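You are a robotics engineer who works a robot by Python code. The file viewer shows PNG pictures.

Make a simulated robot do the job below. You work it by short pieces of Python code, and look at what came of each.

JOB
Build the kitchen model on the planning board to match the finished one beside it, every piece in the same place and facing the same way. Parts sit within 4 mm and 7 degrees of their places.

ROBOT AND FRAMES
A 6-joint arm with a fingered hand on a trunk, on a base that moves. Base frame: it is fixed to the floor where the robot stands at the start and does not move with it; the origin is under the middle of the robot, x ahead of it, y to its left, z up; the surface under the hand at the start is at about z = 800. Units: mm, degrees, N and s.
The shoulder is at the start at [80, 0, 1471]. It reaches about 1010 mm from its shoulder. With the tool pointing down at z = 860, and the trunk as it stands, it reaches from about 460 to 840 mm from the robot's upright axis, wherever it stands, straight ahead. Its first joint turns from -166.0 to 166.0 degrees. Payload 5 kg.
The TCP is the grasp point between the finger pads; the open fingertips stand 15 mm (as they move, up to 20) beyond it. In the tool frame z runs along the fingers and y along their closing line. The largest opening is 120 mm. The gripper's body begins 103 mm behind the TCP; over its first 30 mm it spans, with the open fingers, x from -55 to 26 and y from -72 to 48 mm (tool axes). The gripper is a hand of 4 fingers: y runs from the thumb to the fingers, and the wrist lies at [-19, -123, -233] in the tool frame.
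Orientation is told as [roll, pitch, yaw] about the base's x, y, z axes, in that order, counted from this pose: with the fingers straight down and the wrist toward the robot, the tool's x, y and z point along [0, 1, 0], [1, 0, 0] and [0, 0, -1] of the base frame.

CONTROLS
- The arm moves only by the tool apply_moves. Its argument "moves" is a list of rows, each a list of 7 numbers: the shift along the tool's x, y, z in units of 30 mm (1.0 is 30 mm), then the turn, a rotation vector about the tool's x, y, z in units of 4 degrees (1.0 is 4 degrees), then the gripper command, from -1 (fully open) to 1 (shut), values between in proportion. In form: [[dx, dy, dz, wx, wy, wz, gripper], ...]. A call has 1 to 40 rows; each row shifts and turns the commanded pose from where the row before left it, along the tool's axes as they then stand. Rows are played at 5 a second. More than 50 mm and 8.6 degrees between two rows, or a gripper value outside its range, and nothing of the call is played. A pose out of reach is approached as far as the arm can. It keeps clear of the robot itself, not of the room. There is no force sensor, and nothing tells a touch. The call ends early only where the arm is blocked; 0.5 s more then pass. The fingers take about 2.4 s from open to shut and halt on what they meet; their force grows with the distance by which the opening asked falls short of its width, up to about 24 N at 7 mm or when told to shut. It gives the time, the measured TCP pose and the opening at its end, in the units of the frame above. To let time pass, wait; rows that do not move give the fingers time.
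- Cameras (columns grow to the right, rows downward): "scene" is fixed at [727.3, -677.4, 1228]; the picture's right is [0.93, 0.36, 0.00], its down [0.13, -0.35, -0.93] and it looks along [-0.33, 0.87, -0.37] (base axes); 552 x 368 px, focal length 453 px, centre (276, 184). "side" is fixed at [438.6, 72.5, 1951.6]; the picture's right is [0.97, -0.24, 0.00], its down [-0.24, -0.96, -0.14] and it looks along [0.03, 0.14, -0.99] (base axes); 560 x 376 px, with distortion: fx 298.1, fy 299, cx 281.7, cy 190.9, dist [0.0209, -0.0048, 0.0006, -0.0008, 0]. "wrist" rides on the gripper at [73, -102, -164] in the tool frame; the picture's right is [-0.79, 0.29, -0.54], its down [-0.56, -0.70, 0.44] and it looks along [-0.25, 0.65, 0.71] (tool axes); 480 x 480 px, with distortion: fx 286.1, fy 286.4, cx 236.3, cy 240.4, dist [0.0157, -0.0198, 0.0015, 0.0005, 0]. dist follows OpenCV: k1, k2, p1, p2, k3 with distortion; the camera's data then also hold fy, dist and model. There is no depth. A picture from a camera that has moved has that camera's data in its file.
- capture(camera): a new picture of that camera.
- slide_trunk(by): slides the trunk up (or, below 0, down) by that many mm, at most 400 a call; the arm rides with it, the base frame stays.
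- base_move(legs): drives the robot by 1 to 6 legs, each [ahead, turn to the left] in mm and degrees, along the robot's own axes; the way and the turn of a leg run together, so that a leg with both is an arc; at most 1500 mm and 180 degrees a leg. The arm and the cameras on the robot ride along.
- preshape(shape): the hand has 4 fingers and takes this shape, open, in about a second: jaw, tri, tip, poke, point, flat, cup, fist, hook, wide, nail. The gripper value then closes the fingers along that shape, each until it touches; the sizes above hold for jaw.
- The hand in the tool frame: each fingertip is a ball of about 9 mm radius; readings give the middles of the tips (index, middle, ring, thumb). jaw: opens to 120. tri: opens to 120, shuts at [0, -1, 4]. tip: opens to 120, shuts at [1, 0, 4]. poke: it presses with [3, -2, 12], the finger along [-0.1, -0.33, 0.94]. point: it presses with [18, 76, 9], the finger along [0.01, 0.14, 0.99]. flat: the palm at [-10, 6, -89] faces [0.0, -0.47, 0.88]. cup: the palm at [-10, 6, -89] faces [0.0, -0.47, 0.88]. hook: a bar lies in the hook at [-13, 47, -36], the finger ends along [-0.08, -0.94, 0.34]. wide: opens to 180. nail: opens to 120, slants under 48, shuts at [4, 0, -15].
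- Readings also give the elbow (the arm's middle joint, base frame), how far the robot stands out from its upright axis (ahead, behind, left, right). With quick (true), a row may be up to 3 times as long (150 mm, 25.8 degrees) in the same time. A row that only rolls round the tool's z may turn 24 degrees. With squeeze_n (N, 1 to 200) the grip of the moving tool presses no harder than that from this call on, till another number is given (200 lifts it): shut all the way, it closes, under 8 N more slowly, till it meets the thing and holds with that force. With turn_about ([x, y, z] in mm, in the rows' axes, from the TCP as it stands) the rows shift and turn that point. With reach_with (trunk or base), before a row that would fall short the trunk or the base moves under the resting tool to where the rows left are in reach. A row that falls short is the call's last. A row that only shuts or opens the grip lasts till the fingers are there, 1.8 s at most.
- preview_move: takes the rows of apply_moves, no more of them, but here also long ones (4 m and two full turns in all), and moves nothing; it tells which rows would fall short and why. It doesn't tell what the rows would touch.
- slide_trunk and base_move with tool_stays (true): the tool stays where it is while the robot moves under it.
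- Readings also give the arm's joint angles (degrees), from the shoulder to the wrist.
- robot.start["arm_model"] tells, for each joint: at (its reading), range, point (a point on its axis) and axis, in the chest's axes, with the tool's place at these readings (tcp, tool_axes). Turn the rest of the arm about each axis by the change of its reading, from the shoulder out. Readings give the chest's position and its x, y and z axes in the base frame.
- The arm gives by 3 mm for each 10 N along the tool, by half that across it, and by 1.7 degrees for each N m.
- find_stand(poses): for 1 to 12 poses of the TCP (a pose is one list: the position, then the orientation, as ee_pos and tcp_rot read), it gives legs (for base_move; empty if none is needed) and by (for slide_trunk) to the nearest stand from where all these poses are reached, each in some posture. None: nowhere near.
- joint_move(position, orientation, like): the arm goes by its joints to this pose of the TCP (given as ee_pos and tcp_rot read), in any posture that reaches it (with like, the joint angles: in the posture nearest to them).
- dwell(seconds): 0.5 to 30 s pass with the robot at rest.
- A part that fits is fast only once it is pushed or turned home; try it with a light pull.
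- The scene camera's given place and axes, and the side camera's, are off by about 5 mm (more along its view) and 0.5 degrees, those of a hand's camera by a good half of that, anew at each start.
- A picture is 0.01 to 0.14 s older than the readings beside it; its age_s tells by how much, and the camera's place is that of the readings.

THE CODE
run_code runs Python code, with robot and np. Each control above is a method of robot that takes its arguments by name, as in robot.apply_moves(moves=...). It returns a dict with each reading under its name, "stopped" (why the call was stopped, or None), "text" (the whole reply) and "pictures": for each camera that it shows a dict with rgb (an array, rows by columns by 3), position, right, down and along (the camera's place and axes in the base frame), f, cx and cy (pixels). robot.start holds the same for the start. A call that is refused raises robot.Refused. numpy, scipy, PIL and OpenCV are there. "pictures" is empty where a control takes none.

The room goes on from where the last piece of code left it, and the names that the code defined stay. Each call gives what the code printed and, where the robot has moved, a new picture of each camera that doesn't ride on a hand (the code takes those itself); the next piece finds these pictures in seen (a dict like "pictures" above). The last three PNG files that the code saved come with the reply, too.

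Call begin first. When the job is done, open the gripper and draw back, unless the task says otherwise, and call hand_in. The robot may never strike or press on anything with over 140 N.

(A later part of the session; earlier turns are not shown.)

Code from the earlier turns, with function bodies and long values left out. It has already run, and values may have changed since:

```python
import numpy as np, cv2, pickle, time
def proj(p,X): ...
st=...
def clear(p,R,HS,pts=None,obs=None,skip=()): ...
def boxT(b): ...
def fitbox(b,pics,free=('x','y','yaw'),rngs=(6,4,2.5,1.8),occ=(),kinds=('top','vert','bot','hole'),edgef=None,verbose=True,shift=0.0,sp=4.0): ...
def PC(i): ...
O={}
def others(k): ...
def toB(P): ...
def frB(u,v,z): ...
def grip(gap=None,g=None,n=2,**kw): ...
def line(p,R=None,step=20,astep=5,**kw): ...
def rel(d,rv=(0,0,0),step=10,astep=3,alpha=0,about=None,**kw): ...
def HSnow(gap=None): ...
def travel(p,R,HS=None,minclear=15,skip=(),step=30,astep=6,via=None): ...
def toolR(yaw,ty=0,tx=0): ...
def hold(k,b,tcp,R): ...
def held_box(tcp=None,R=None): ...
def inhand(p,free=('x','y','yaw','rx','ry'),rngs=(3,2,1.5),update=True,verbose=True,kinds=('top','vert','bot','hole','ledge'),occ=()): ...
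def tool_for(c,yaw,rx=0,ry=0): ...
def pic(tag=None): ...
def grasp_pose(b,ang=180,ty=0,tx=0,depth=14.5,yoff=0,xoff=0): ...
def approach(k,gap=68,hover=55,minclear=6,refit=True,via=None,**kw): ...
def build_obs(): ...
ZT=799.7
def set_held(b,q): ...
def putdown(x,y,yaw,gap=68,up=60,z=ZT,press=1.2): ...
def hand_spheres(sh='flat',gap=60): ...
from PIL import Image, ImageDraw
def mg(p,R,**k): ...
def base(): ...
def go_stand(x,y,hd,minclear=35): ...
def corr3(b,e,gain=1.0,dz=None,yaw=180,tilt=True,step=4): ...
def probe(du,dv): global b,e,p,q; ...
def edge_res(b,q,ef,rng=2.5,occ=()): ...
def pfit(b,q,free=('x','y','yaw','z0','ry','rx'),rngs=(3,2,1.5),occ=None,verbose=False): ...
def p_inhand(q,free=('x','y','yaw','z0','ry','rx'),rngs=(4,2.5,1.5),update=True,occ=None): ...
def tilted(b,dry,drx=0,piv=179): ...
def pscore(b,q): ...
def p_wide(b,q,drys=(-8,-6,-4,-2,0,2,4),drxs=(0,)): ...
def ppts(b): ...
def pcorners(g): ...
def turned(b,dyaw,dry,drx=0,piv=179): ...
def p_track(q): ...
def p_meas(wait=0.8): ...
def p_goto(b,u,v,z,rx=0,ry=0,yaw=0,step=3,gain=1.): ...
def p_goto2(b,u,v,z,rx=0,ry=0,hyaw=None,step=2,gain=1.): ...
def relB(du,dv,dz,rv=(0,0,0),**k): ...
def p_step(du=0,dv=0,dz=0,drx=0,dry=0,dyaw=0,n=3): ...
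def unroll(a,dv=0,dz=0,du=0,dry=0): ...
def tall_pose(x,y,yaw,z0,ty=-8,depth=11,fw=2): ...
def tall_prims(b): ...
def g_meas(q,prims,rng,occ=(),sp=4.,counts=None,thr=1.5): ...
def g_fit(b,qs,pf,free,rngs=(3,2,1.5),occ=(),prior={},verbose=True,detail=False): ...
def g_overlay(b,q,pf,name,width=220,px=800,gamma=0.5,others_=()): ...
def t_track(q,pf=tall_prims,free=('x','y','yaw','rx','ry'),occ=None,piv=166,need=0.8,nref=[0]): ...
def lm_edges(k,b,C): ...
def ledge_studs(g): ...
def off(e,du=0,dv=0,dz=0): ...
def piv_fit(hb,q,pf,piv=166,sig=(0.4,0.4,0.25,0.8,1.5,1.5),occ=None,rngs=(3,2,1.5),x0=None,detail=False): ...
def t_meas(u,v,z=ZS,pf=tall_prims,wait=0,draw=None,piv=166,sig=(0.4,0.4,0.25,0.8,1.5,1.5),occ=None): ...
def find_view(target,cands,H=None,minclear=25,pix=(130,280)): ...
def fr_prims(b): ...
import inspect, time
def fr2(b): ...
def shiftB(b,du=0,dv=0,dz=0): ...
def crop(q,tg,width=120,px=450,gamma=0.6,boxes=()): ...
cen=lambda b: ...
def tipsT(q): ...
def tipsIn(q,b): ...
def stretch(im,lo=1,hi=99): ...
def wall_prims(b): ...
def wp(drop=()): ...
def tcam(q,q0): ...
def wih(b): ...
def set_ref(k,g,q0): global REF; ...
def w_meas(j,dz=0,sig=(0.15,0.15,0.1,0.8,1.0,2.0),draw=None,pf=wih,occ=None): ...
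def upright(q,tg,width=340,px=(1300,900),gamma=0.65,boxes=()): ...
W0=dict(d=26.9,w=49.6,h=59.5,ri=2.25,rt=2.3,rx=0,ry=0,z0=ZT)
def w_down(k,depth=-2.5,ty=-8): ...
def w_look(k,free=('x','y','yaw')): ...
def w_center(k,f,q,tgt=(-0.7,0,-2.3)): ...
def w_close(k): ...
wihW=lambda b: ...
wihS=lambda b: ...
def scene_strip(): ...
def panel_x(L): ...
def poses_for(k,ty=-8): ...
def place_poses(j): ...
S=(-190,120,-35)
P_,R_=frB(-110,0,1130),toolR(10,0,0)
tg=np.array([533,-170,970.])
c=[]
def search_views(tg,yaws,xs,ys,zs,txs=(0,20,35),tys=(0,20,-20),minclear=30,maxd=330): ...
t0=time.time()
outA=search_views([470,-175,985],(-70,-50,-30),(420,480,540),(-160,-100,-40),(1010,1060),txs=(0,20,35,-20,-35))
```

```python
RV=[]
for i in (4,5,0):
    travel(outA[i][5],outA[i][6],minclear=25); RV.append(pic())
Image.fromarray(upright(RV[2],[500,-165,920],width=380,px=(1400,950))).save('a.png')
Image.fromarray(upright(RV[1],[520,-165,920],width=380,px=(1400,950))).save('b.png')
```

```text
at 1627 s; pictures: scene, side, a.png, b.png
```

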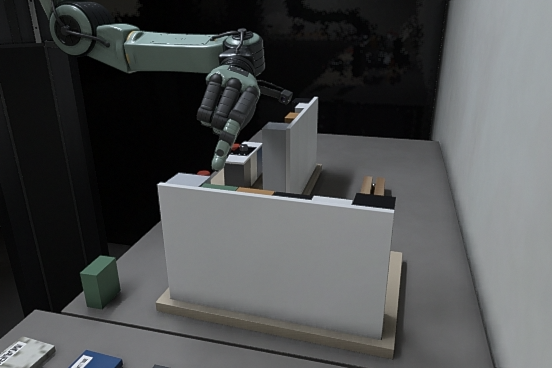

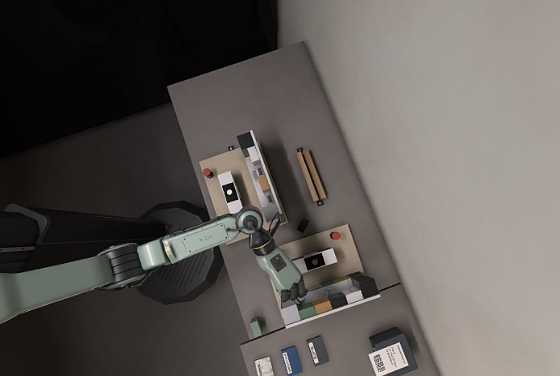

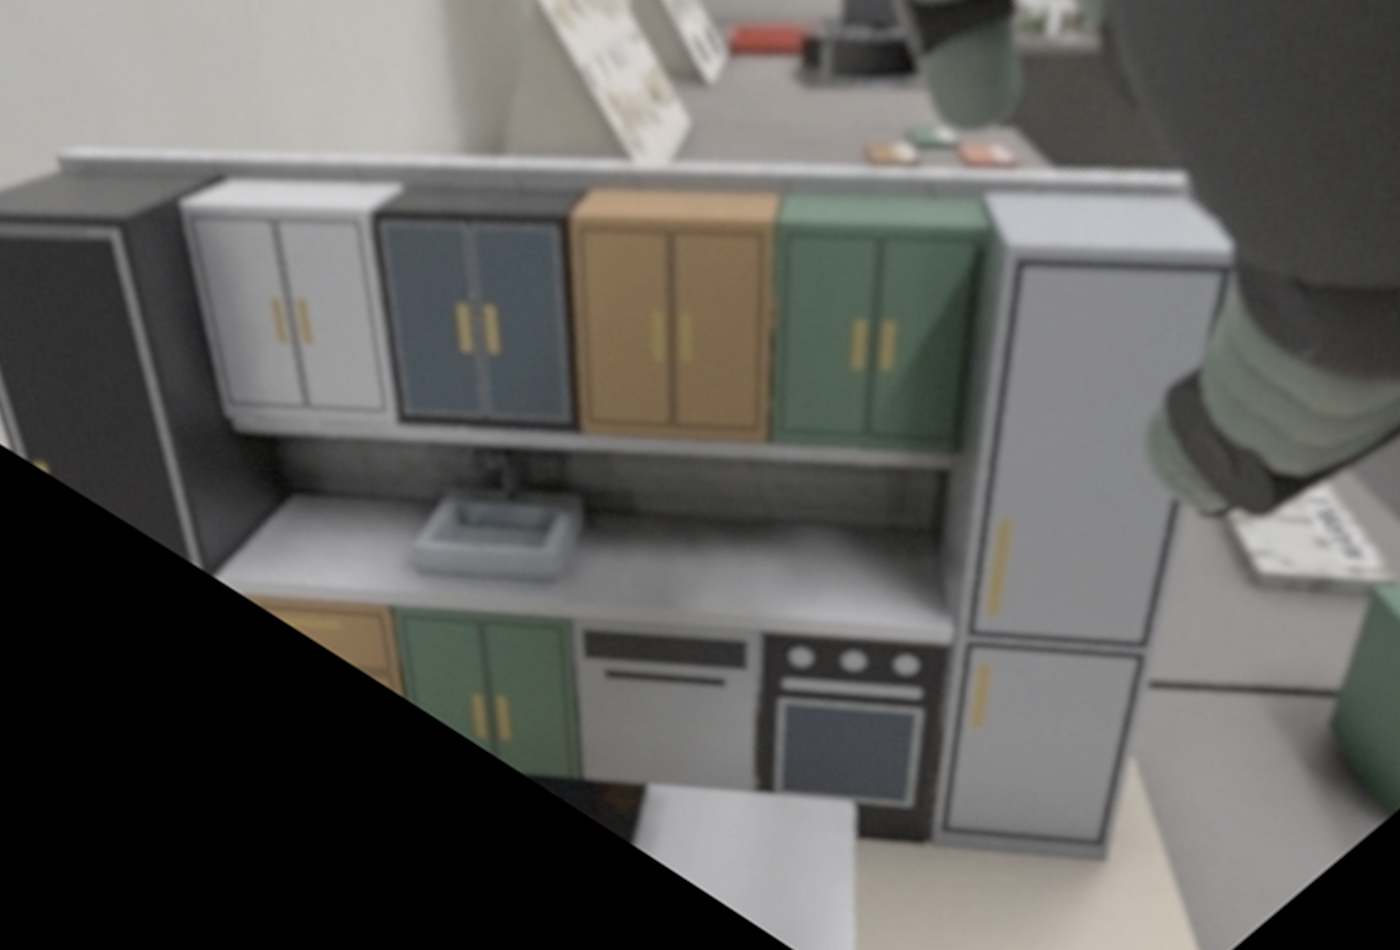

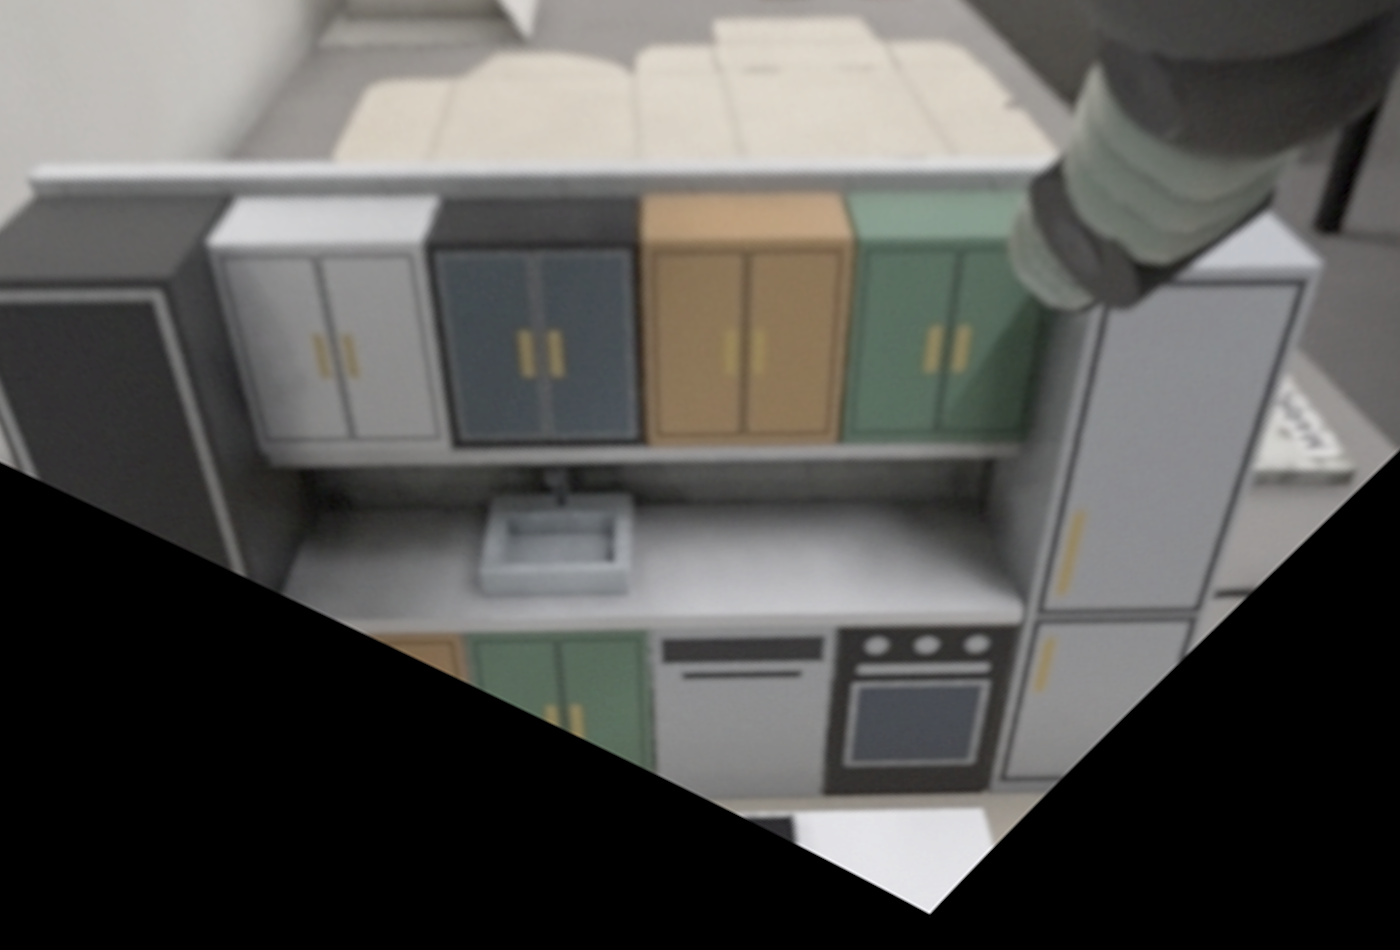

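```python
travel(outA[4][5]+[0,0,20],outA[4][6],minclear=25)
grip(46)
pg,Rg=approach('w_green',gap=46,hover=50,ang=180,ty=0,depth=12,via=[(np.array([300,-160,1080.]),toolR(-10,0,0))])
print(O['w_green'])
```

```text
grasp clear 41.3 rpan marg 23.7
{'x': 271.85, 'y': -224.01, 'yaw': 187.01} n 119 views 1 mad 0.11
 seen-known [-1.56  0.03  0.15]
{'x': np.float64(272.630079490801), 'y': np.float64(-224.02117678548137), 'yaw': np.float64(186.93269985379175), 'd': 26.9, 'w': 49.6, 'h': 59.5, 'z0': 799.7, 'rx': 0, 'ry': 0, 'ri': 2.25, 'rt': 2.3}
at 1635 s; pictures: scene, side, pre.png
```

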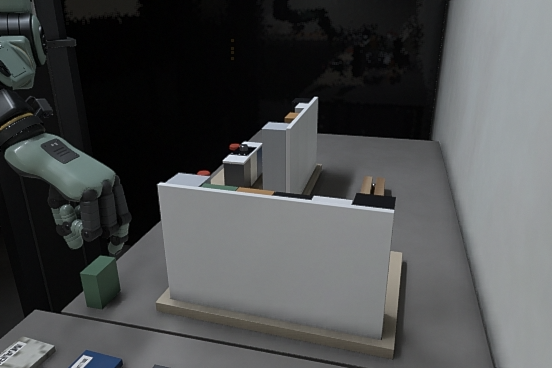

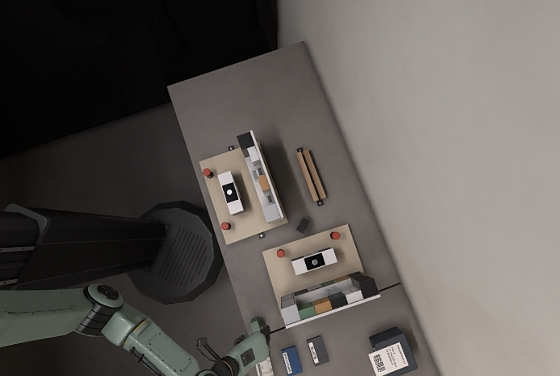

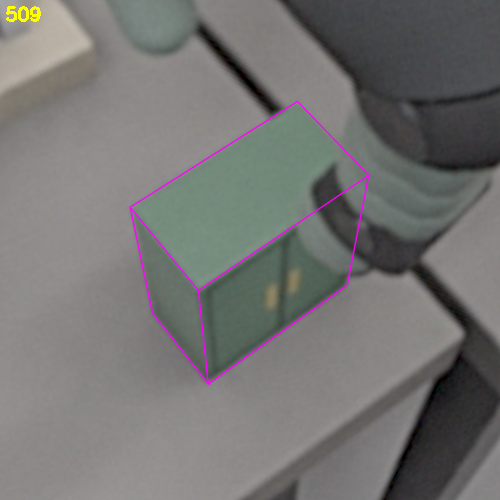

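```python
O['w_green'].update(x=272.0,y=-224.0)
pg,Rg=grasp_pose(O['w_green'],ang=180,ty=0,depth=10)
line(pg+[0,0,25],Rg,step=10); line(pg,Rg,step=6)
grip(33); grip(22.5,squeeze_n=200,n=4); q=pic()
f=fitbox(O['w_green'],[q],free=('x','y','yaw'),occ=others('w_green')); print(tipsIn(q,f),q['gap'])
hold('w_green',f,q['tcp'],q['R']); build_obs()
rel([0,0,10],step=3); rel([0,0,20],step=8); q=pic(); inhand(q); b=held_box(q['tcp'],q['R']); print(tipsIn(q,b),q['gap'],b['rx'],b['ry'])
Image.fromarray(crop(q,cen(b),width=160,px=700,boxes=[b])).save('a.png')
```

```text
{'x': 271.55, 'y': -224.47, 'yaw': 187.55} n 55 views 1 mad 0.14
[[-21.1, -0.3, -13.9], [21.2, -0.5, -12.6]] 26.0
inhand d [-1.71  0.46  0.   -0.18 -0.62 -1.01]
[[-21.8, -0.3, -14.4], [21.3, -0.1, -13.3]] 25.2 -0.6703488196069305 -1.0578363876409316
at 1644 s; pictures: scene, side, a.png
```

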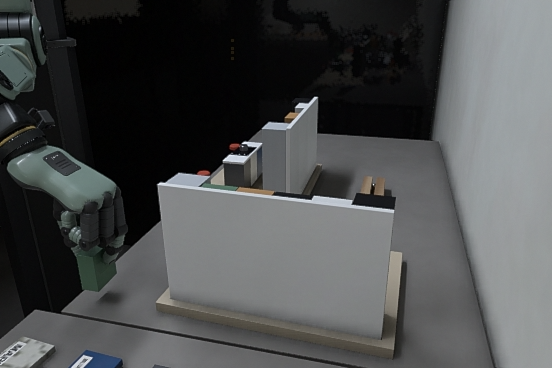

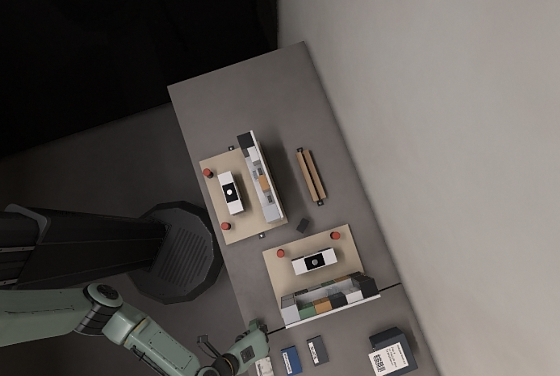

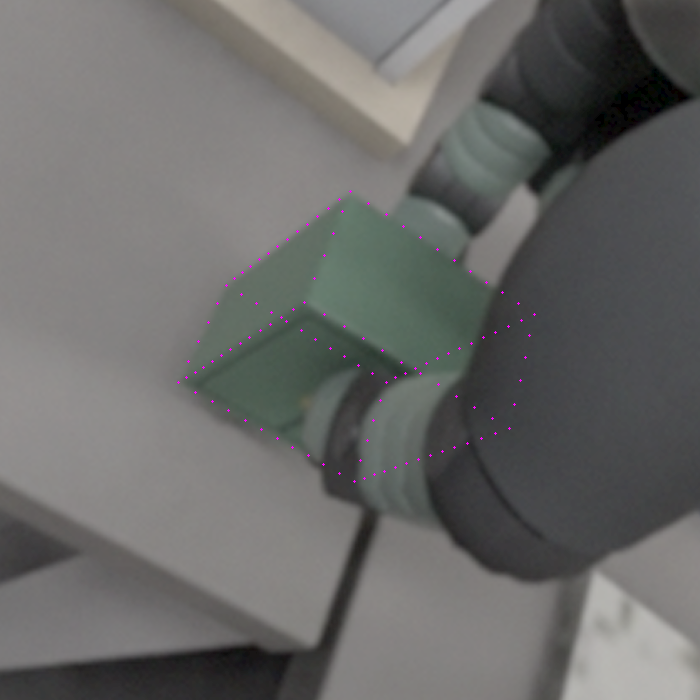

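```python
gb=dict(st.held['b'],z0=ZT,rx=0,ry=0)
for xy,fr in (((290,-30),130),((290,-60),120),((300,0),140),((290,-80),130),((270,480),150)):
    bb=dict(gb,x=xy[0],y=xy[1],yaw=fr); o=[]
    for a,t,d in((180,0,10),(90,-8,-1.5)):
        P_,R_=grasp_pose(bb,ang=a,ty=t,depth=d); o.append((round(mg(P_,R_)),round(mg(P_+[0,0,200],R_)),clear(P_,R_,hand_spheres('tip',66))))
    print(xy,fr,o)
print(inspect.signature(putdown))
```

```text
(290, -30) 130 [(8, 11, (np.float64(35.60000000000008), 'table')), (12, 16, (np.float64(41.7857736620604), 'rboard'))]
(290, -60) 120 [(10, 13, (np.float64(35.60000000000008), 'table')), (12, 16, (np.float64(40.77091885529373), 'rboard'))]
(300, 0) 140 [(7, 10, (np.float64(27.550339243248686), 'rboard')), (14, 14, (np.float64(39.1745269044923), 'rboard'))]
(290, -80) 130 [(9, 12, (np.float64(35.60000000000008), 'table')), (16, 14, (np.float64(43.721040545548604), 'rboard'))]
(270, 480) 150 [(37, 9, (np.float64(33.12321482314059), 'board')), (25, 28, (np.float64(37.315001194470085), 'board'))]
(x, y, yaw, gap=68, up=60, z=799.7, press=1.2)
at 1644 s; pictures: none, as the robot has not moved
```

```python
rel([0,0,40],step=12)
P_,R_=tool_for(np.array([290,-60,ZT+50]),122); print(mg(P_,R_),clear(P_,R_,HSnow()))
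travel(P_,R_,minclear=20,step=18,astep=4)
putdown(290,-60,122,gap=46,up=55)
q=pic(); f=fitbox(O['w_green'],[q],free=('x','y','yaw'),occ=others('w_green')); O['w_green']=dict(f); build_obs()
Image.fromarray(crop(q,cen(f),width=200,px=700,boxes=[f])).save('a.png')
```

```text
8.997527627830511 (np.float64(48.63268433198522), 'table')
 down: read z 0.1
{'x': 290.08, 'y': -59.79, 'yaw': 123.28} n 120 views 1 mad 0.14
{'x': 290.13, 'y': -59.79, 'yaw': 122.97} n 77 views 1 mad 0.11
at 1658 s; pictures: scene, side, a.png
```

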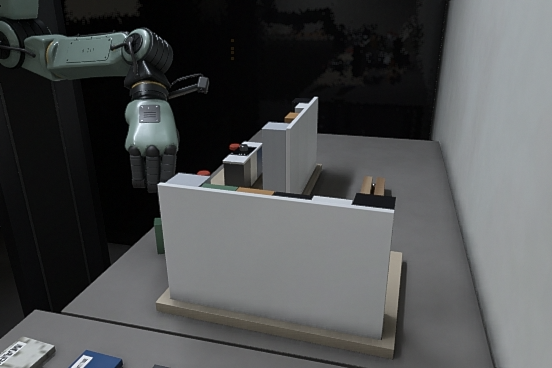

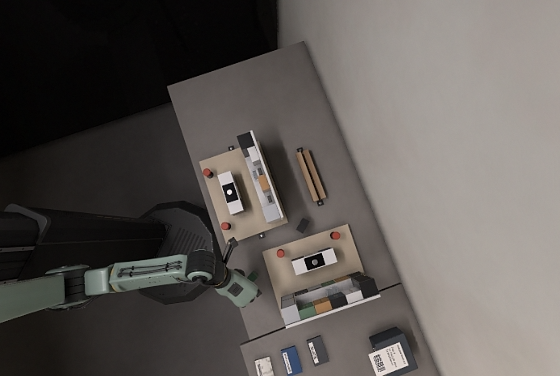

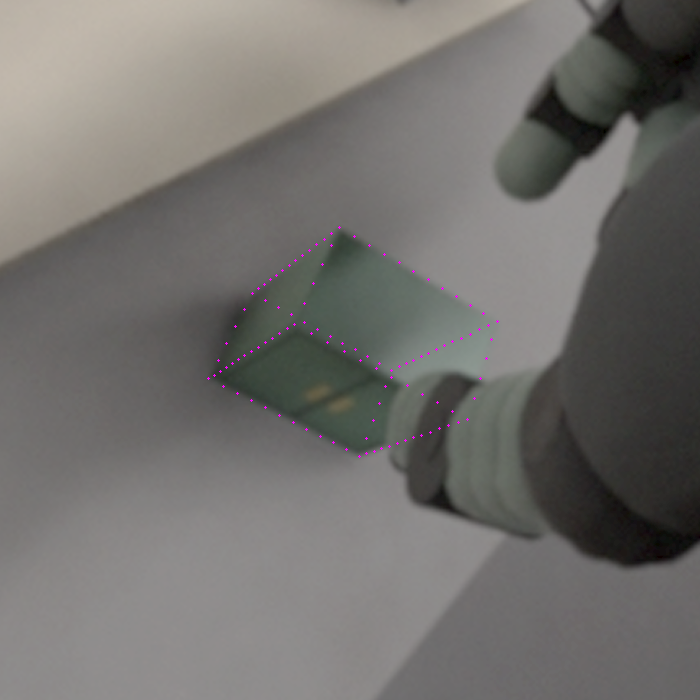

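```python
grip(66)
pg,Rg=approach('w_green',gap=66,hover=45,ang=90,ty=-8,depth=-1.5)
q=pic(); g=g_fit(dict(O['w_green'],**W0,pol=-1),[q],wp((1,9)),('x','y','yaw'),detail=True); O['w_green']=dict(g)
q,f=w_down('w_green',depth=-1.5)
Rb,c=boxT(f); print(((q['tcp']+q['R']@np.array([0,-.5,4.7])-c)@Rb-[0,0,f['h']]).round(1))
```

```text
grasp clear 41.2 rboard marg 12.4
{'x': 288.62, 'y': -61.36, 'yaw': 121.47} n 151 views 1 mad 0.12
 seen-known [-1.51 -1.58 -1.5 ]
{'x': 288.53, 'y': -61.45, 'yaw': 122.4} n [63] good 62 mad 0.10
    {0: (11, 0.08), 1: (8, -0.01), 2: (10, -0.04), 3: (11, 0.04), 4: (9, 0.04), 5: (5, -0.02), 6: (4, 0.02), 7: (5, 0.09)}
(np.float64(42.097976332606656), 'rboard') 12.196504543306666
{'x': 288.46, 'y': -60.84, 'yaw': 122.39} n [52] good 51 mad 0.13
    {0: (10, 0.1), 1: (8, 0.01), 2: (11, -0.06), 3: (2, -0.04), 4: (9, 0.09), 5: (4, -0.15), 6: (3, -0.11), 7: (5, 0.23)}
tips [[-0.6, -38.1, -3.6], [-0.4, 39.0, -2.8]] 58.2 read-cmd [-0.   0.4 -0.4]
[-0.2  0.4 -3.6]
at 1669 s; pictures: scene, side, pre.png, a.png
```

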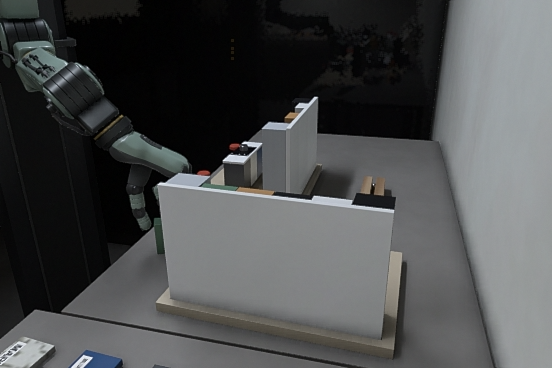

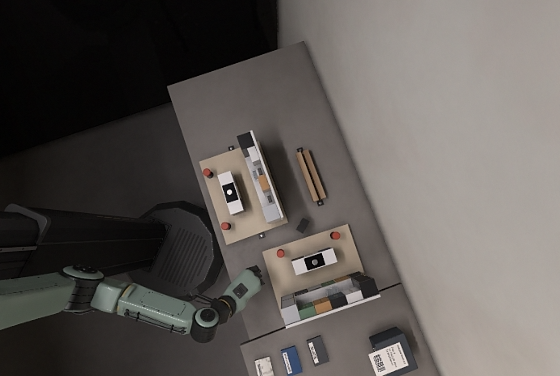

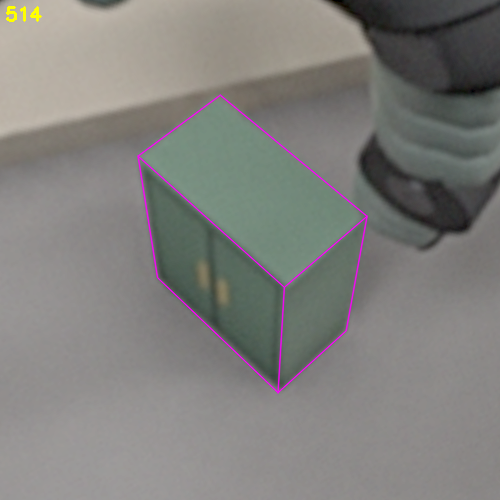

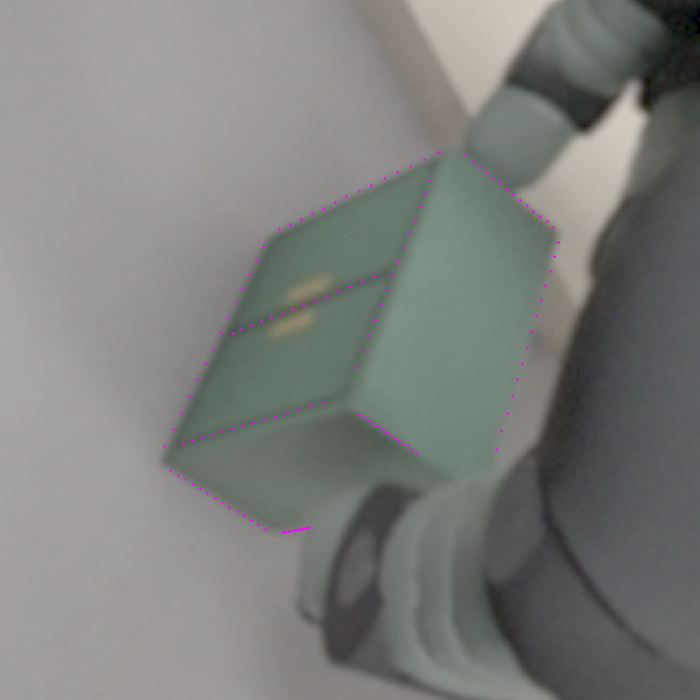

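```python
O['w_green']=dict(f); grip(53); q,g=w_close('w_green')
```

```text
{'x': 287.15, 'y': -61.29, 'yaw': 122.61} n [49] good 47 mad 0.16
    {0: (10, 0.06), 1: (8, -0.04), 2: (11, -0.03), 3: (3, 0.02), 4: (7, 0.22), 5: (3, -0.36), 6: (2, -0.14), 7: (5, 0.26)}
tips [[0.3, -34.3, -3.5], [0.1, 33.0, -3.2]] 45.2 read-cmd [-0.2  0.5 -0.1]
    [-0.27 -0.02 -0.02  0.09  0.38 -0.22] 55 {0: (10, 0.11), 1: (8, -0.06), 2: (11, -0.07), 3: (3, 0.19), 4: (8, -0.01), 5: (4, -0.13), 6: (2, 0.1), 7: (5, 0.23), 8: (10, 0.05)}
[[0.1, -34.6, -3.3], [-0.0, 32.7, -3.4]] 45.4
at 1674 s; pictures: scene, side, a.png
```

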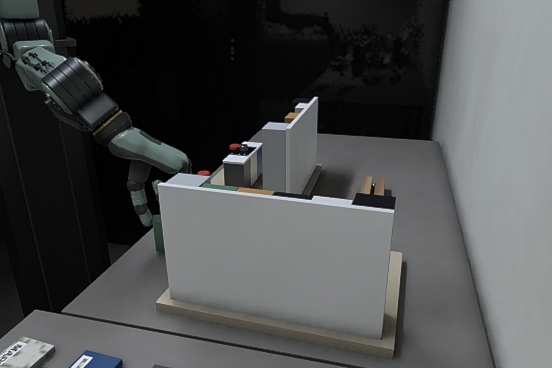

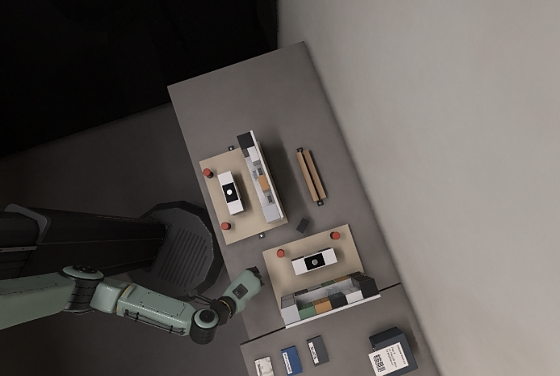

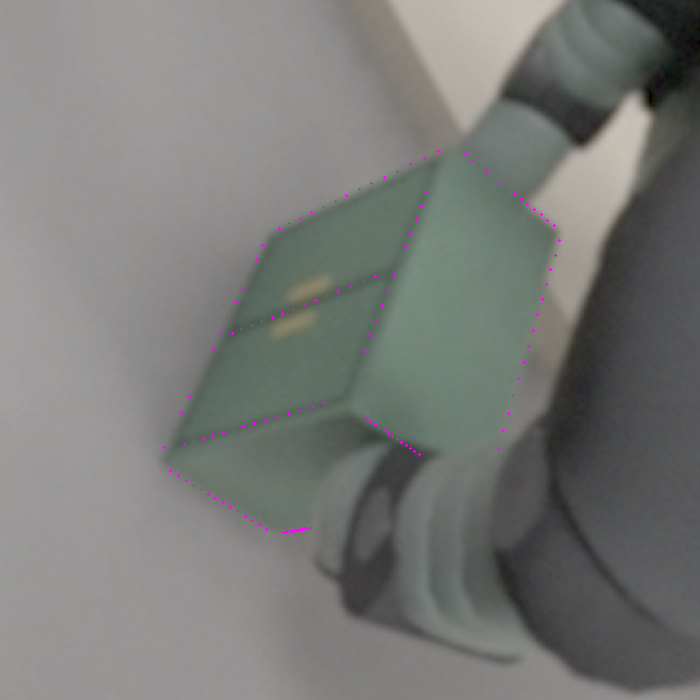

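```python
set_ref('w_green',g,q); IH=[q]
way=[(st.cp+[0,0,80],st.cR),(np.array([310,-20,1060.]),toolR(45,-8,0)),(frB(-70,-120,1080),toolR(72,-8,0)),(frB(-25,-80,1078),toolR(90,-8,0)),(frB(2,-76,1068),toolR(96,-8,0))]
for P_,R_ in way: print(round(mg(P_,R_),1),clear(P_,R_,HSnow()))
for P_,R_ in way:
    travel(P_,R_,minclear=9,step=18,astep=3); IH.append(pic())
q0=IH[-1]; hb=held_box(q0['tcp'],q0['R']); TC=[dict(tcam(x,q0),gap=125) for x in IH]
Image.fromarray(np.vstack([np.hstack([crop(x,cen(hb),width=110,px=560,boxes=[hb]) for x in TC[i:i+3]]) for i in (0,3)])).save('a.png')
for x in TC:
    g,xx=piv_fit(hb,x,wihW,57,(0.5,0.5,0.5,0.8,1,2),occ=[],rngs=(3,2,1.5),detail=True); print(np.round(x['tips'],1)[[0,3],1] if False else '',end='')
print([np.round(np.array(x['tips'])[[0,3],1].mean(),2) for x in IH])
```

```text
12.0 (np.float64(82.70383682206987), 'rboard')
15.7 (np.float64(127.06303625101245), 'rfr')
11.6 (np.float64(34.9921840709567), 'fridge')
8.7 (np.float64(24.087155553936668), 'fridge')
9.4 (np.float64(11.876543186484152), 'panel')
    [-0.03 -0.04  0.04  0.   -0.01  0.01] 55 {0: (10, 0.11), 1: (8, -0.05), 2: (11, -0.07), 3: (3, 0.2), 4: (8, -0.04), 5: (4, -0.13), 6: (2, 0.07), 7: (5, 0.22), 8: (10, 0.06)}
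    [ 0.06  0.07 -0.18  0.13 -0.3  -0.02] 56 {0: (10, 0.07), 1: (8, 0.01), 2: (11, -0.13), 3: (3, 0.28), 4: (8, 0.0), 5: (5, 0.1), 6: (2, 0.01), 7: (5, 0.1), 8: (10, 0.1)}
    [-0.03  0.   -0.11  0.14 -0.31  0.05] 55 {0: (10, 0.09), 1: (8, -0.13), 2: (11, -0.15), 3: (3, 0.23), 4: (8, 0.09), 5: (5, 0.07), 6: (2, -0.02), 7: (5, 0.08), 8: (8, 0.05)}
    [-0.08 -0.04 -0.    0.14 -0.15 -0.08] 55 {0: (10, 0.07), 1: (8, -0.08), 2: (11, -0.23), 3: (3, 0.44), 4: (7, 0.02), 5: (4, -0.43), 6: (2, -0.06), 7: (5, 0.1), 8: (10, 0.02)}
    [-0.01  0.07 -0.3   0.2  -0.31 -0.16] 52 {0: (10, 0.06), 1: (8, -0.01), 2: (11, -0.27), 3: (3, 0.06), 4: (8, -0.02), 5: (4, -0.35), 6: (2, -0.22), 7: (5, -0.03), 8: (7, 0.14)}
    [-0.07 -0.05 -0.13  0.13 -0.2  -0.31] 55 {0: (10, 0.06), 1: (8, -0.1), 2: (11, -0.26), 3: (3, 0.05), 4: (6, 0.09), 5: (4, -0.23), 6: (2, -0.18), 7: (5, -0.13), 8: (10, -0.16)}
[np.float64(-0.65), np.float64(-0.65), np.float64(-0.65), np.float64(-0.65), np.float64(-0.65), np.float64(-0.65)]
at 1685 s; pictures: scene, side, a.png
```

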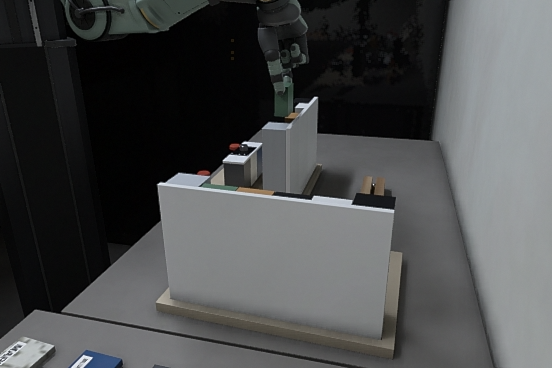

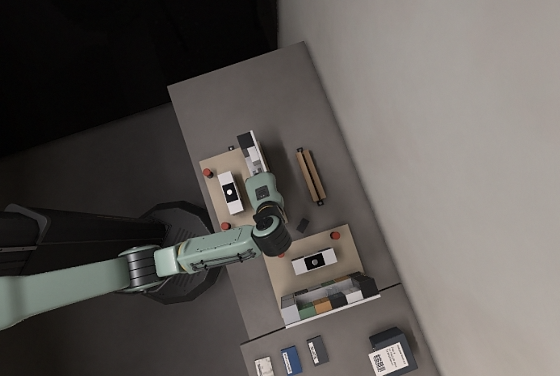

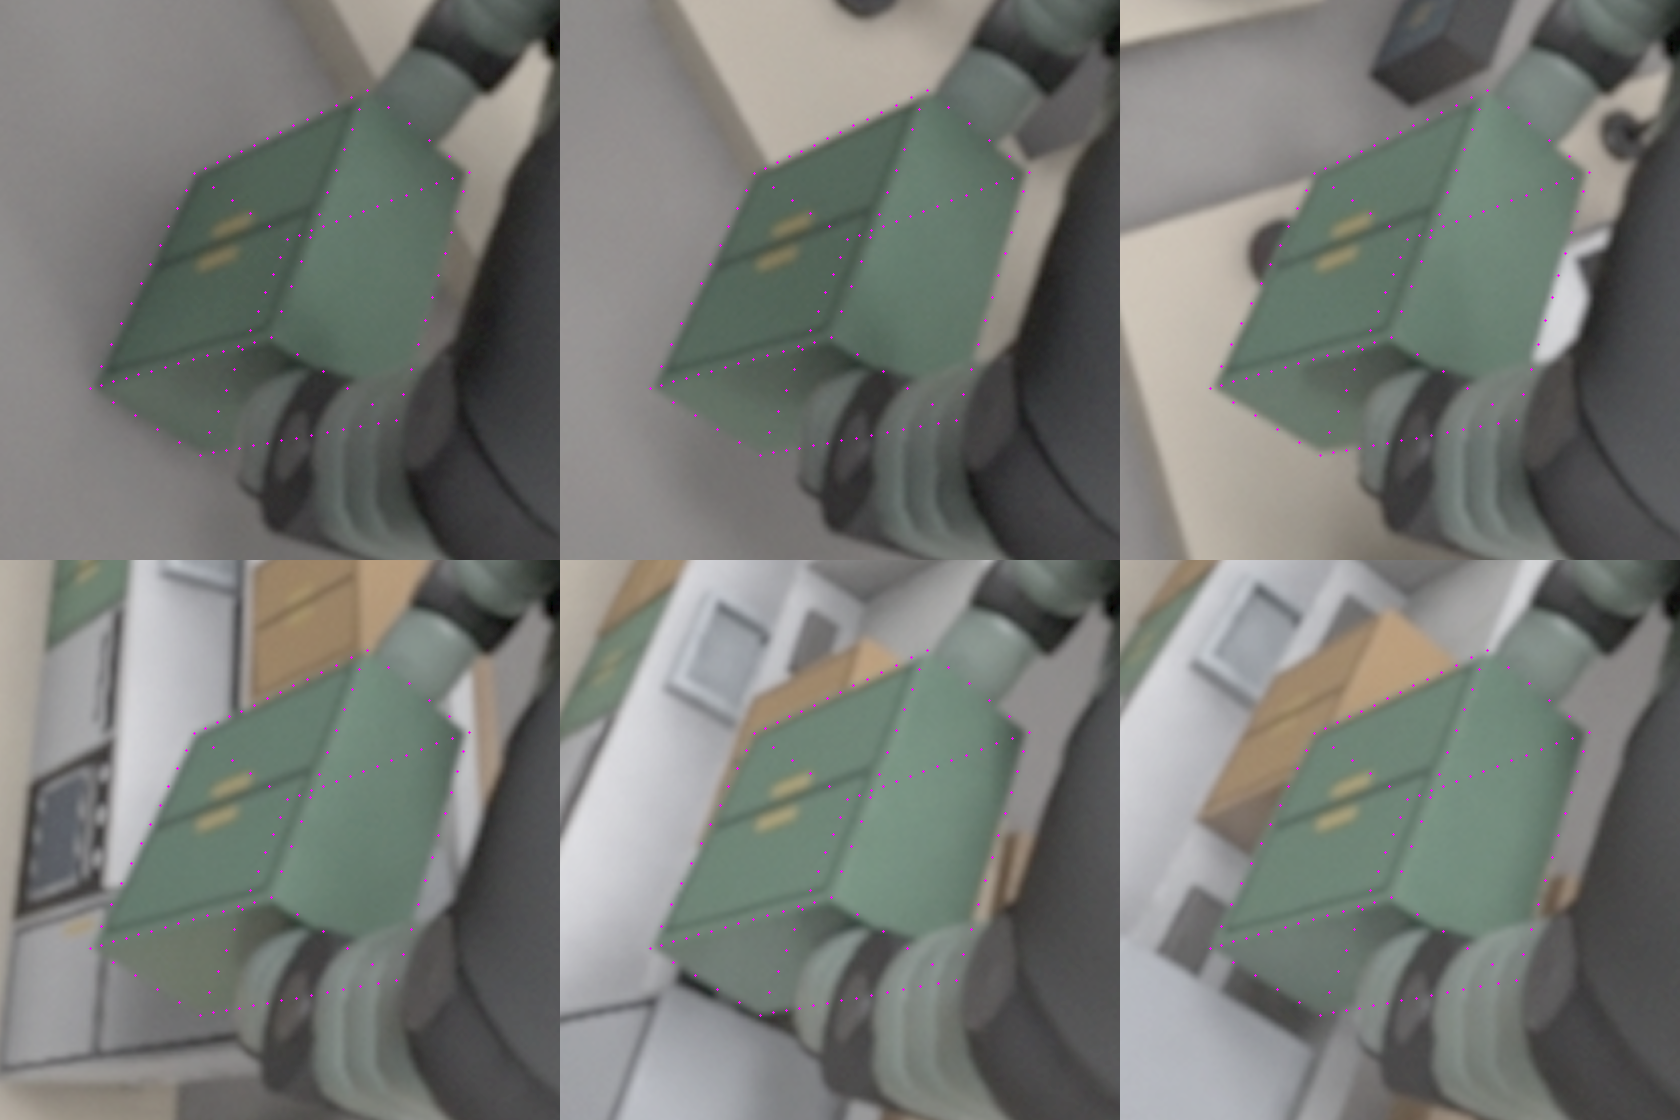

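```python
g,xx=piv_fit(hb,TC[5],wihW,57,(0.5,0.5,0.5,0.8,1,2),occ=[],rngs=(3,2,1.5)); st.held['b']=dict(g); set_held(g,q0); REF=dict(st.held)
SW=(0.4,0.2,0.1,1.0,1.0,2.0)
q,p,b,e=w_meas(3,pf=wihW,occ=[],sig=SW,draw='b.png')
corr3(b,off(e,-5,0,68),step=4)
q,p,b,e=w_meas(3,pf=wihW,occ=[],sig=SW,draw='b.png')
```

```text
loc3 n 653 e [-0.64  0.42  1.23  0.02 -0.    0.05] mad 0.24 {'board': 81, 'dark': 17, 'orange': 13, 'top_isl': 98, 'top_long': 63, 'panel': 114, 'tallK': 77, 'fridge': 76, 'w_orange': 37, 'w_white': 77}
  in hand [ 0.    0.   -0.01  0.05 -0.05 -0.  ] 54 at [-10.14   0.09  76.8    0.82   0.12  -0.3 ] cmd-read 0.5 45.4
loc3 n 654 e [-0.71  0.06  1.17 -0.03  0.03  0.08] mad 0.24 {'board': 77, 'dark': 15, 'orange': 13, 'top_isl': 94, 'top_long': 64, 'panel': 120, 'tallK': 77, 'fridge': 76, 'w_orange': 41, 'w_white': 77}
  in hand [-0.02  0.01 -0.01  0.06 -0.07 -0.01] 51 at [-4.41  0.3  68.45 -0.17 -0.05  0.1 ] cmd-read -0.0 45.4
at 1687 s; pictures: scene, side, b.png
```

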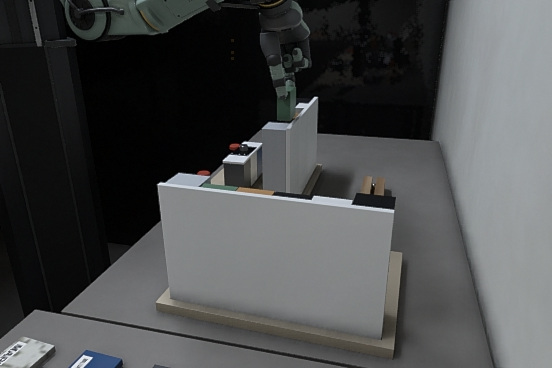

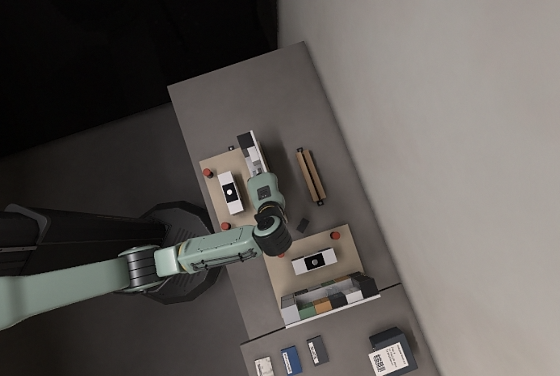

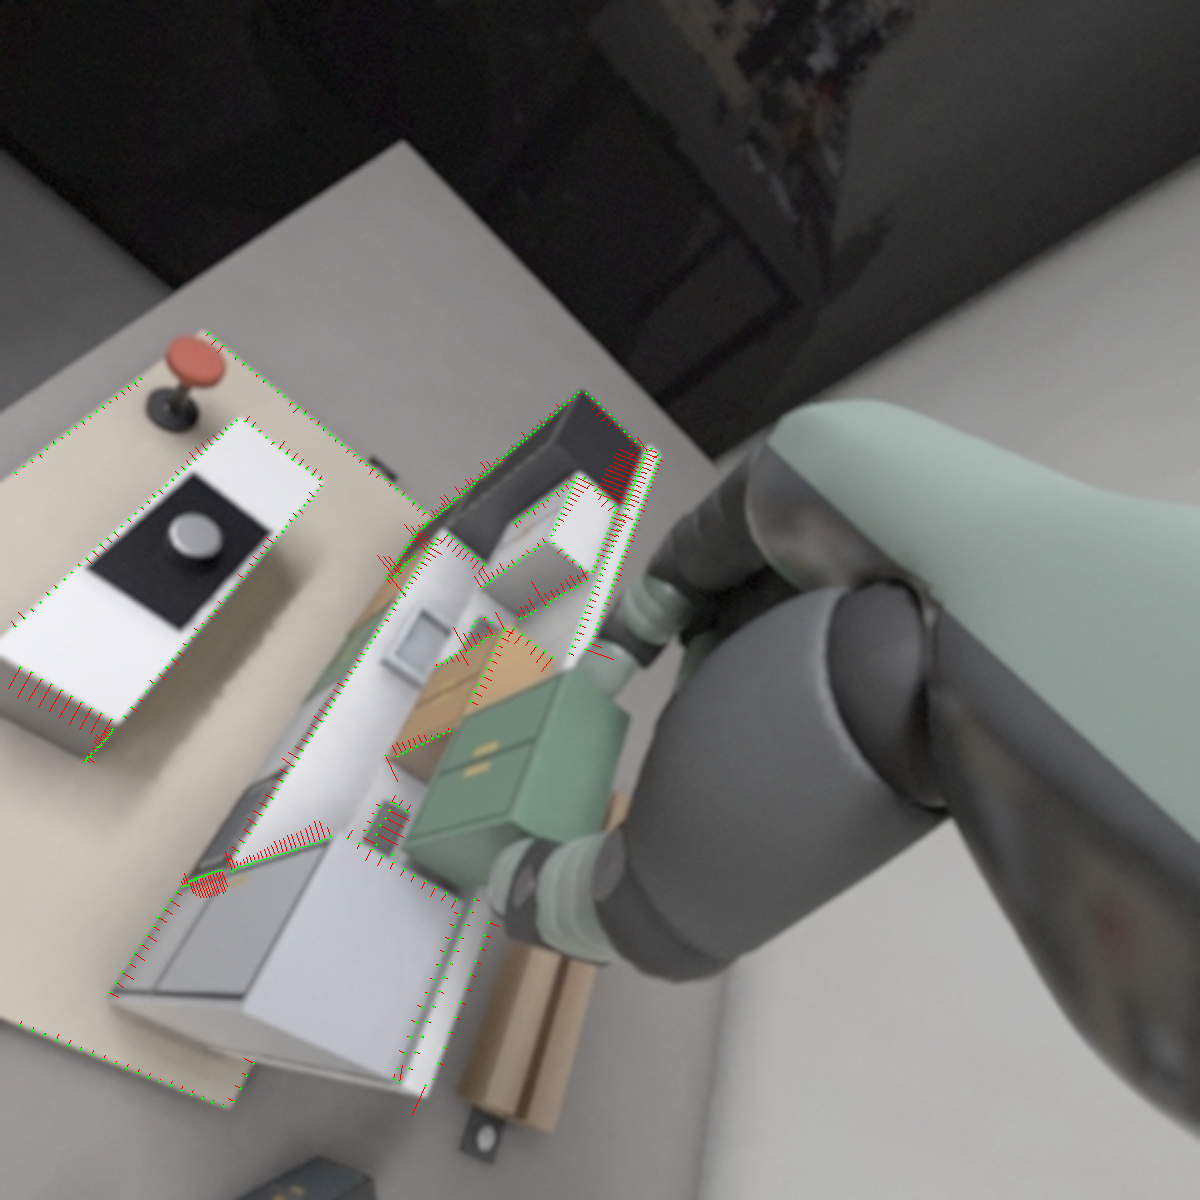

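```python
for dz in (63,57,45):
    relB(0,-0.6*e[1],dz-e[2],step=3); q,p,b,e=w_meas(3,pf=wihS,occ=[O['fridge']],sig=SW)
    if abs(e[1])>1.1 or abs(e[2]-dz)>2: print('stop'); break
print(panel_x(scene_strip()))
Image.fromarray(crop(p,cen(b),width=170,px=900,boxes=[b])).save('a.png')
```

```text
in hand [-0.01 -0.03  0.   -0.22  0.27  0.01] 37 at [-4.21  0.02 62.99 -0.43  0.29  0.12] cmd-read -0.0 45.4
  in hand [-0.02  0.01 -0.01  0.01 -0.16  0.12] 40 at [-3.76  0.61 57.06 -0.22 -0.14  0.24] cmd-read -0.5 45.4
  in hand [ 0.03  0.06  0.01 -0.01 -0.13  0.25] 40 at [-3.81 -0.36 44.9  -0.22 -0.14  0.34] cmd-read -0.1 45.4
[316.99 317.56   0.44]
at 1692 s; pictures: scene, side, a.png
```

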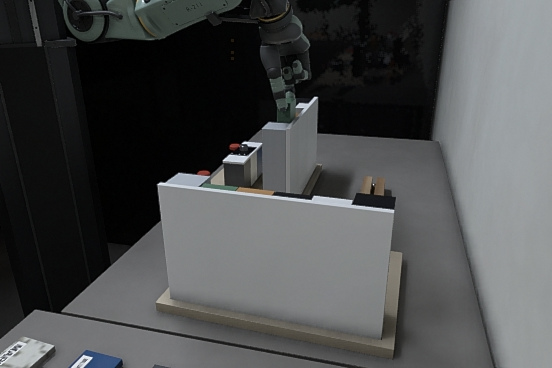

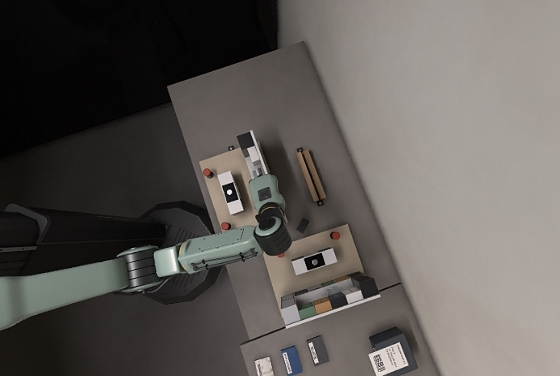

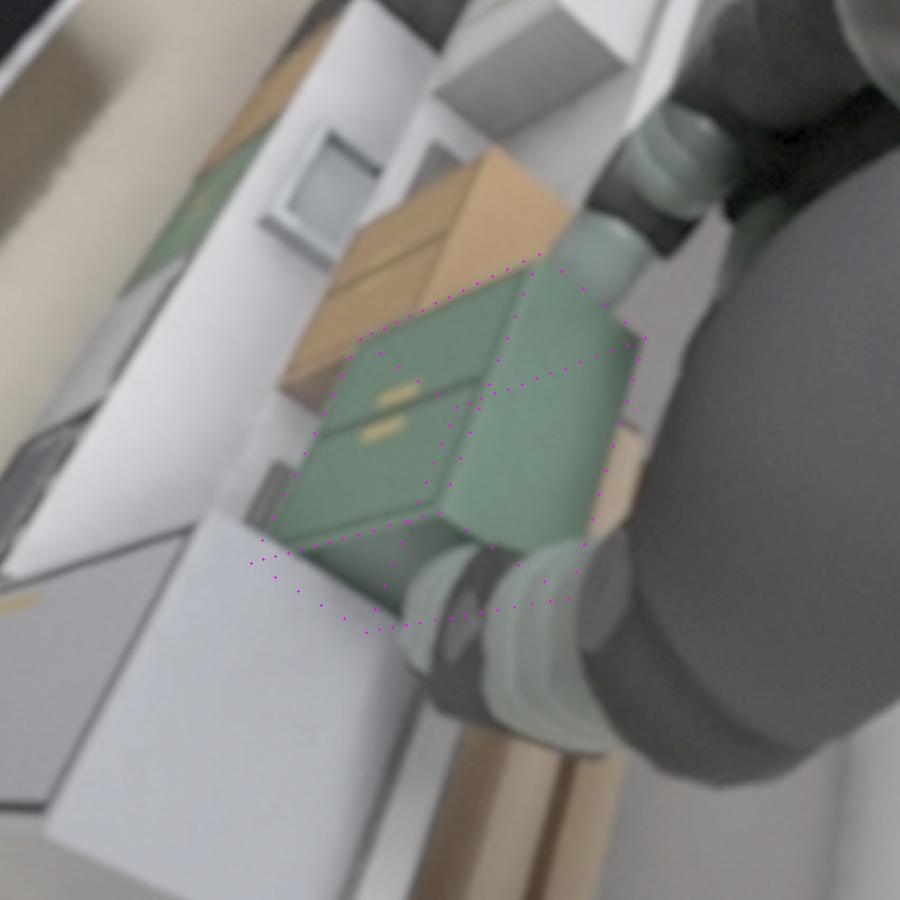

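```python
wihT=lambda b:[p for i,p in enumerate(wih(b)) if i not in(1,4,8)]
for dz,du in ((32,-3),(23,-2),(19,-1.2)):
    relB(0.8*(du-e[0]),-0.6*e[1],dz-e[2],step=3); q,p,b,e=w_meas(3,pf=wihT,occ=[O['fridge']],sig=SW); print(toB(p['tcp']).round(1),toB(q['tcp']).round(1),toB(st.cp).round(1))
    if abs(e[1])>1.1 or abs(e[2]-dz)>2: print('stop'); break
print(panel_x(scene_strip()))
Image.fromarray(crop(p,cen(b),width=170,px=900,boxes=[b])).save('a.png')
```

```text
in hand [-0.04  0.02  0.    0.06  0.13  0.11] 36 at [-3.74 -0.64 31.64 -0.17  0.13  0.19] cmd-read -0.7 45.4
[   6.5  -75.2 1023.2] [   7.6  -75.9 1023.1] [   7.7  -76.  1022.5]
  in hand [-0.03  0.08  0.02  0.29 -0.01  0.21] 38 at [-2.09 -1.02 23.14  0.07 -0.02  0.32] cmd-read -0.2 45.4
[   8.   -75.8 1014.7] [   9.3  -75.5 1014.1] [   9.1  -75.6 1013.8]
  in hand [ 0.07  0.04  0.03  0.03 -0.09  0.04] 32 at [-0.88 -0.63 19.1  -0.21 -0.07  0.14] cmd-read -0.5 45.4
[   9.3  -75.4 1010.7] [   9.3  -76.4 1010.2] [   9.8  -75.  1009.7]
[316.96 317.55   0.44]
at 1696 s; pictures: scene, side, a.png
```

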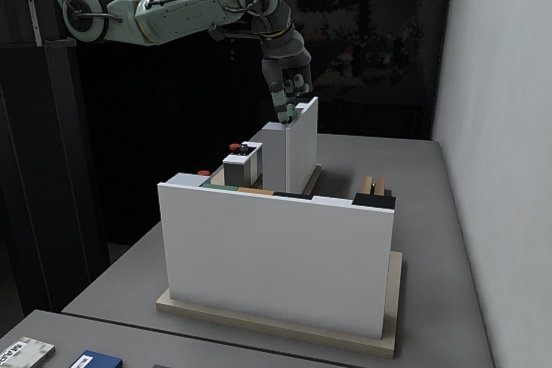

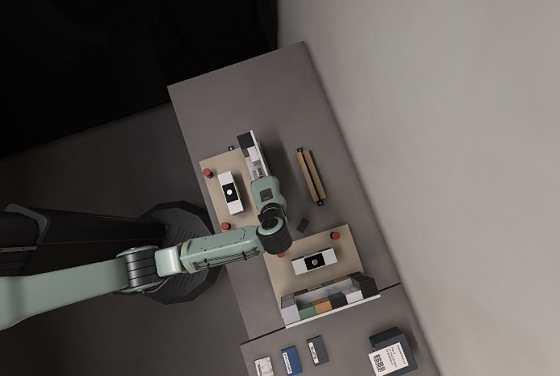

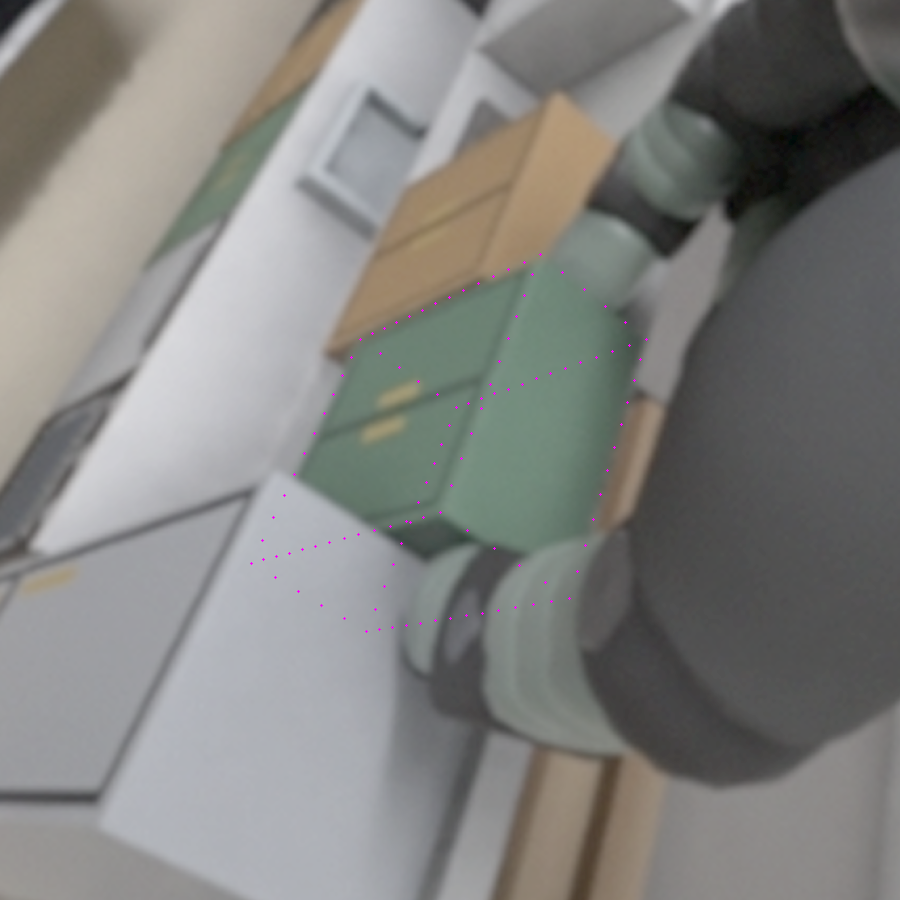

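```python
for i in range(3):
    relB(0.55,0.15 if i==0 else 0,-1.0 if i==0 else 0,step=2); q,p,b,e=w_meas(3,pf=wihT,occ=[O['fridge']],sig=SW); px_=panel_x(scene_strip()); print(px_,toB(p['tcp']).round(1),toB(q['tcp']).round(1),toB(st.cp).round(1))
    if px_[2]<0.40 or px_[1]>317.65 or e[0]>0.2: break
```

```text
in hand [ 0.02 -0.01  0.01 -0.01  0.05  0.02] 36 at [-0.44 -0.73 18.88 -0.31  0.27  0.15] cmd-read -1.2 45.4
[316.98 317.55   0.47] [   9.8  -75.1 1010.5] [   9.9  -76.2 1009.9] [  10.3  -74.8 1008.7]
  in hand [0.02 0.02 0.02 0.03 0.01 0.05] 36 at [-0.35 -0.72 18.79 -0.26  0.24  0.16] cmd-read -1.1 45.4
[316.97 317.55   0.47] [   9.9  -75.2 1010.4] [   9.9  -76.2 1009.8] [  10.9  -74.8 1008.7]
  in hand [-0.01 -0.02  0.    0.12  0.06 -0.28] 36 at [-0.24 -0.73 18.58 -0.15  0.26 -0.11] cmd-read -0.2 45.4
[317.03 317.61   0.55] [  10.3  -75.1 1010.2] [  11.3  -75.8 1008.9] [  11.4  -74.8 1008.7]
at 1699 s; pictures: scene, side
```

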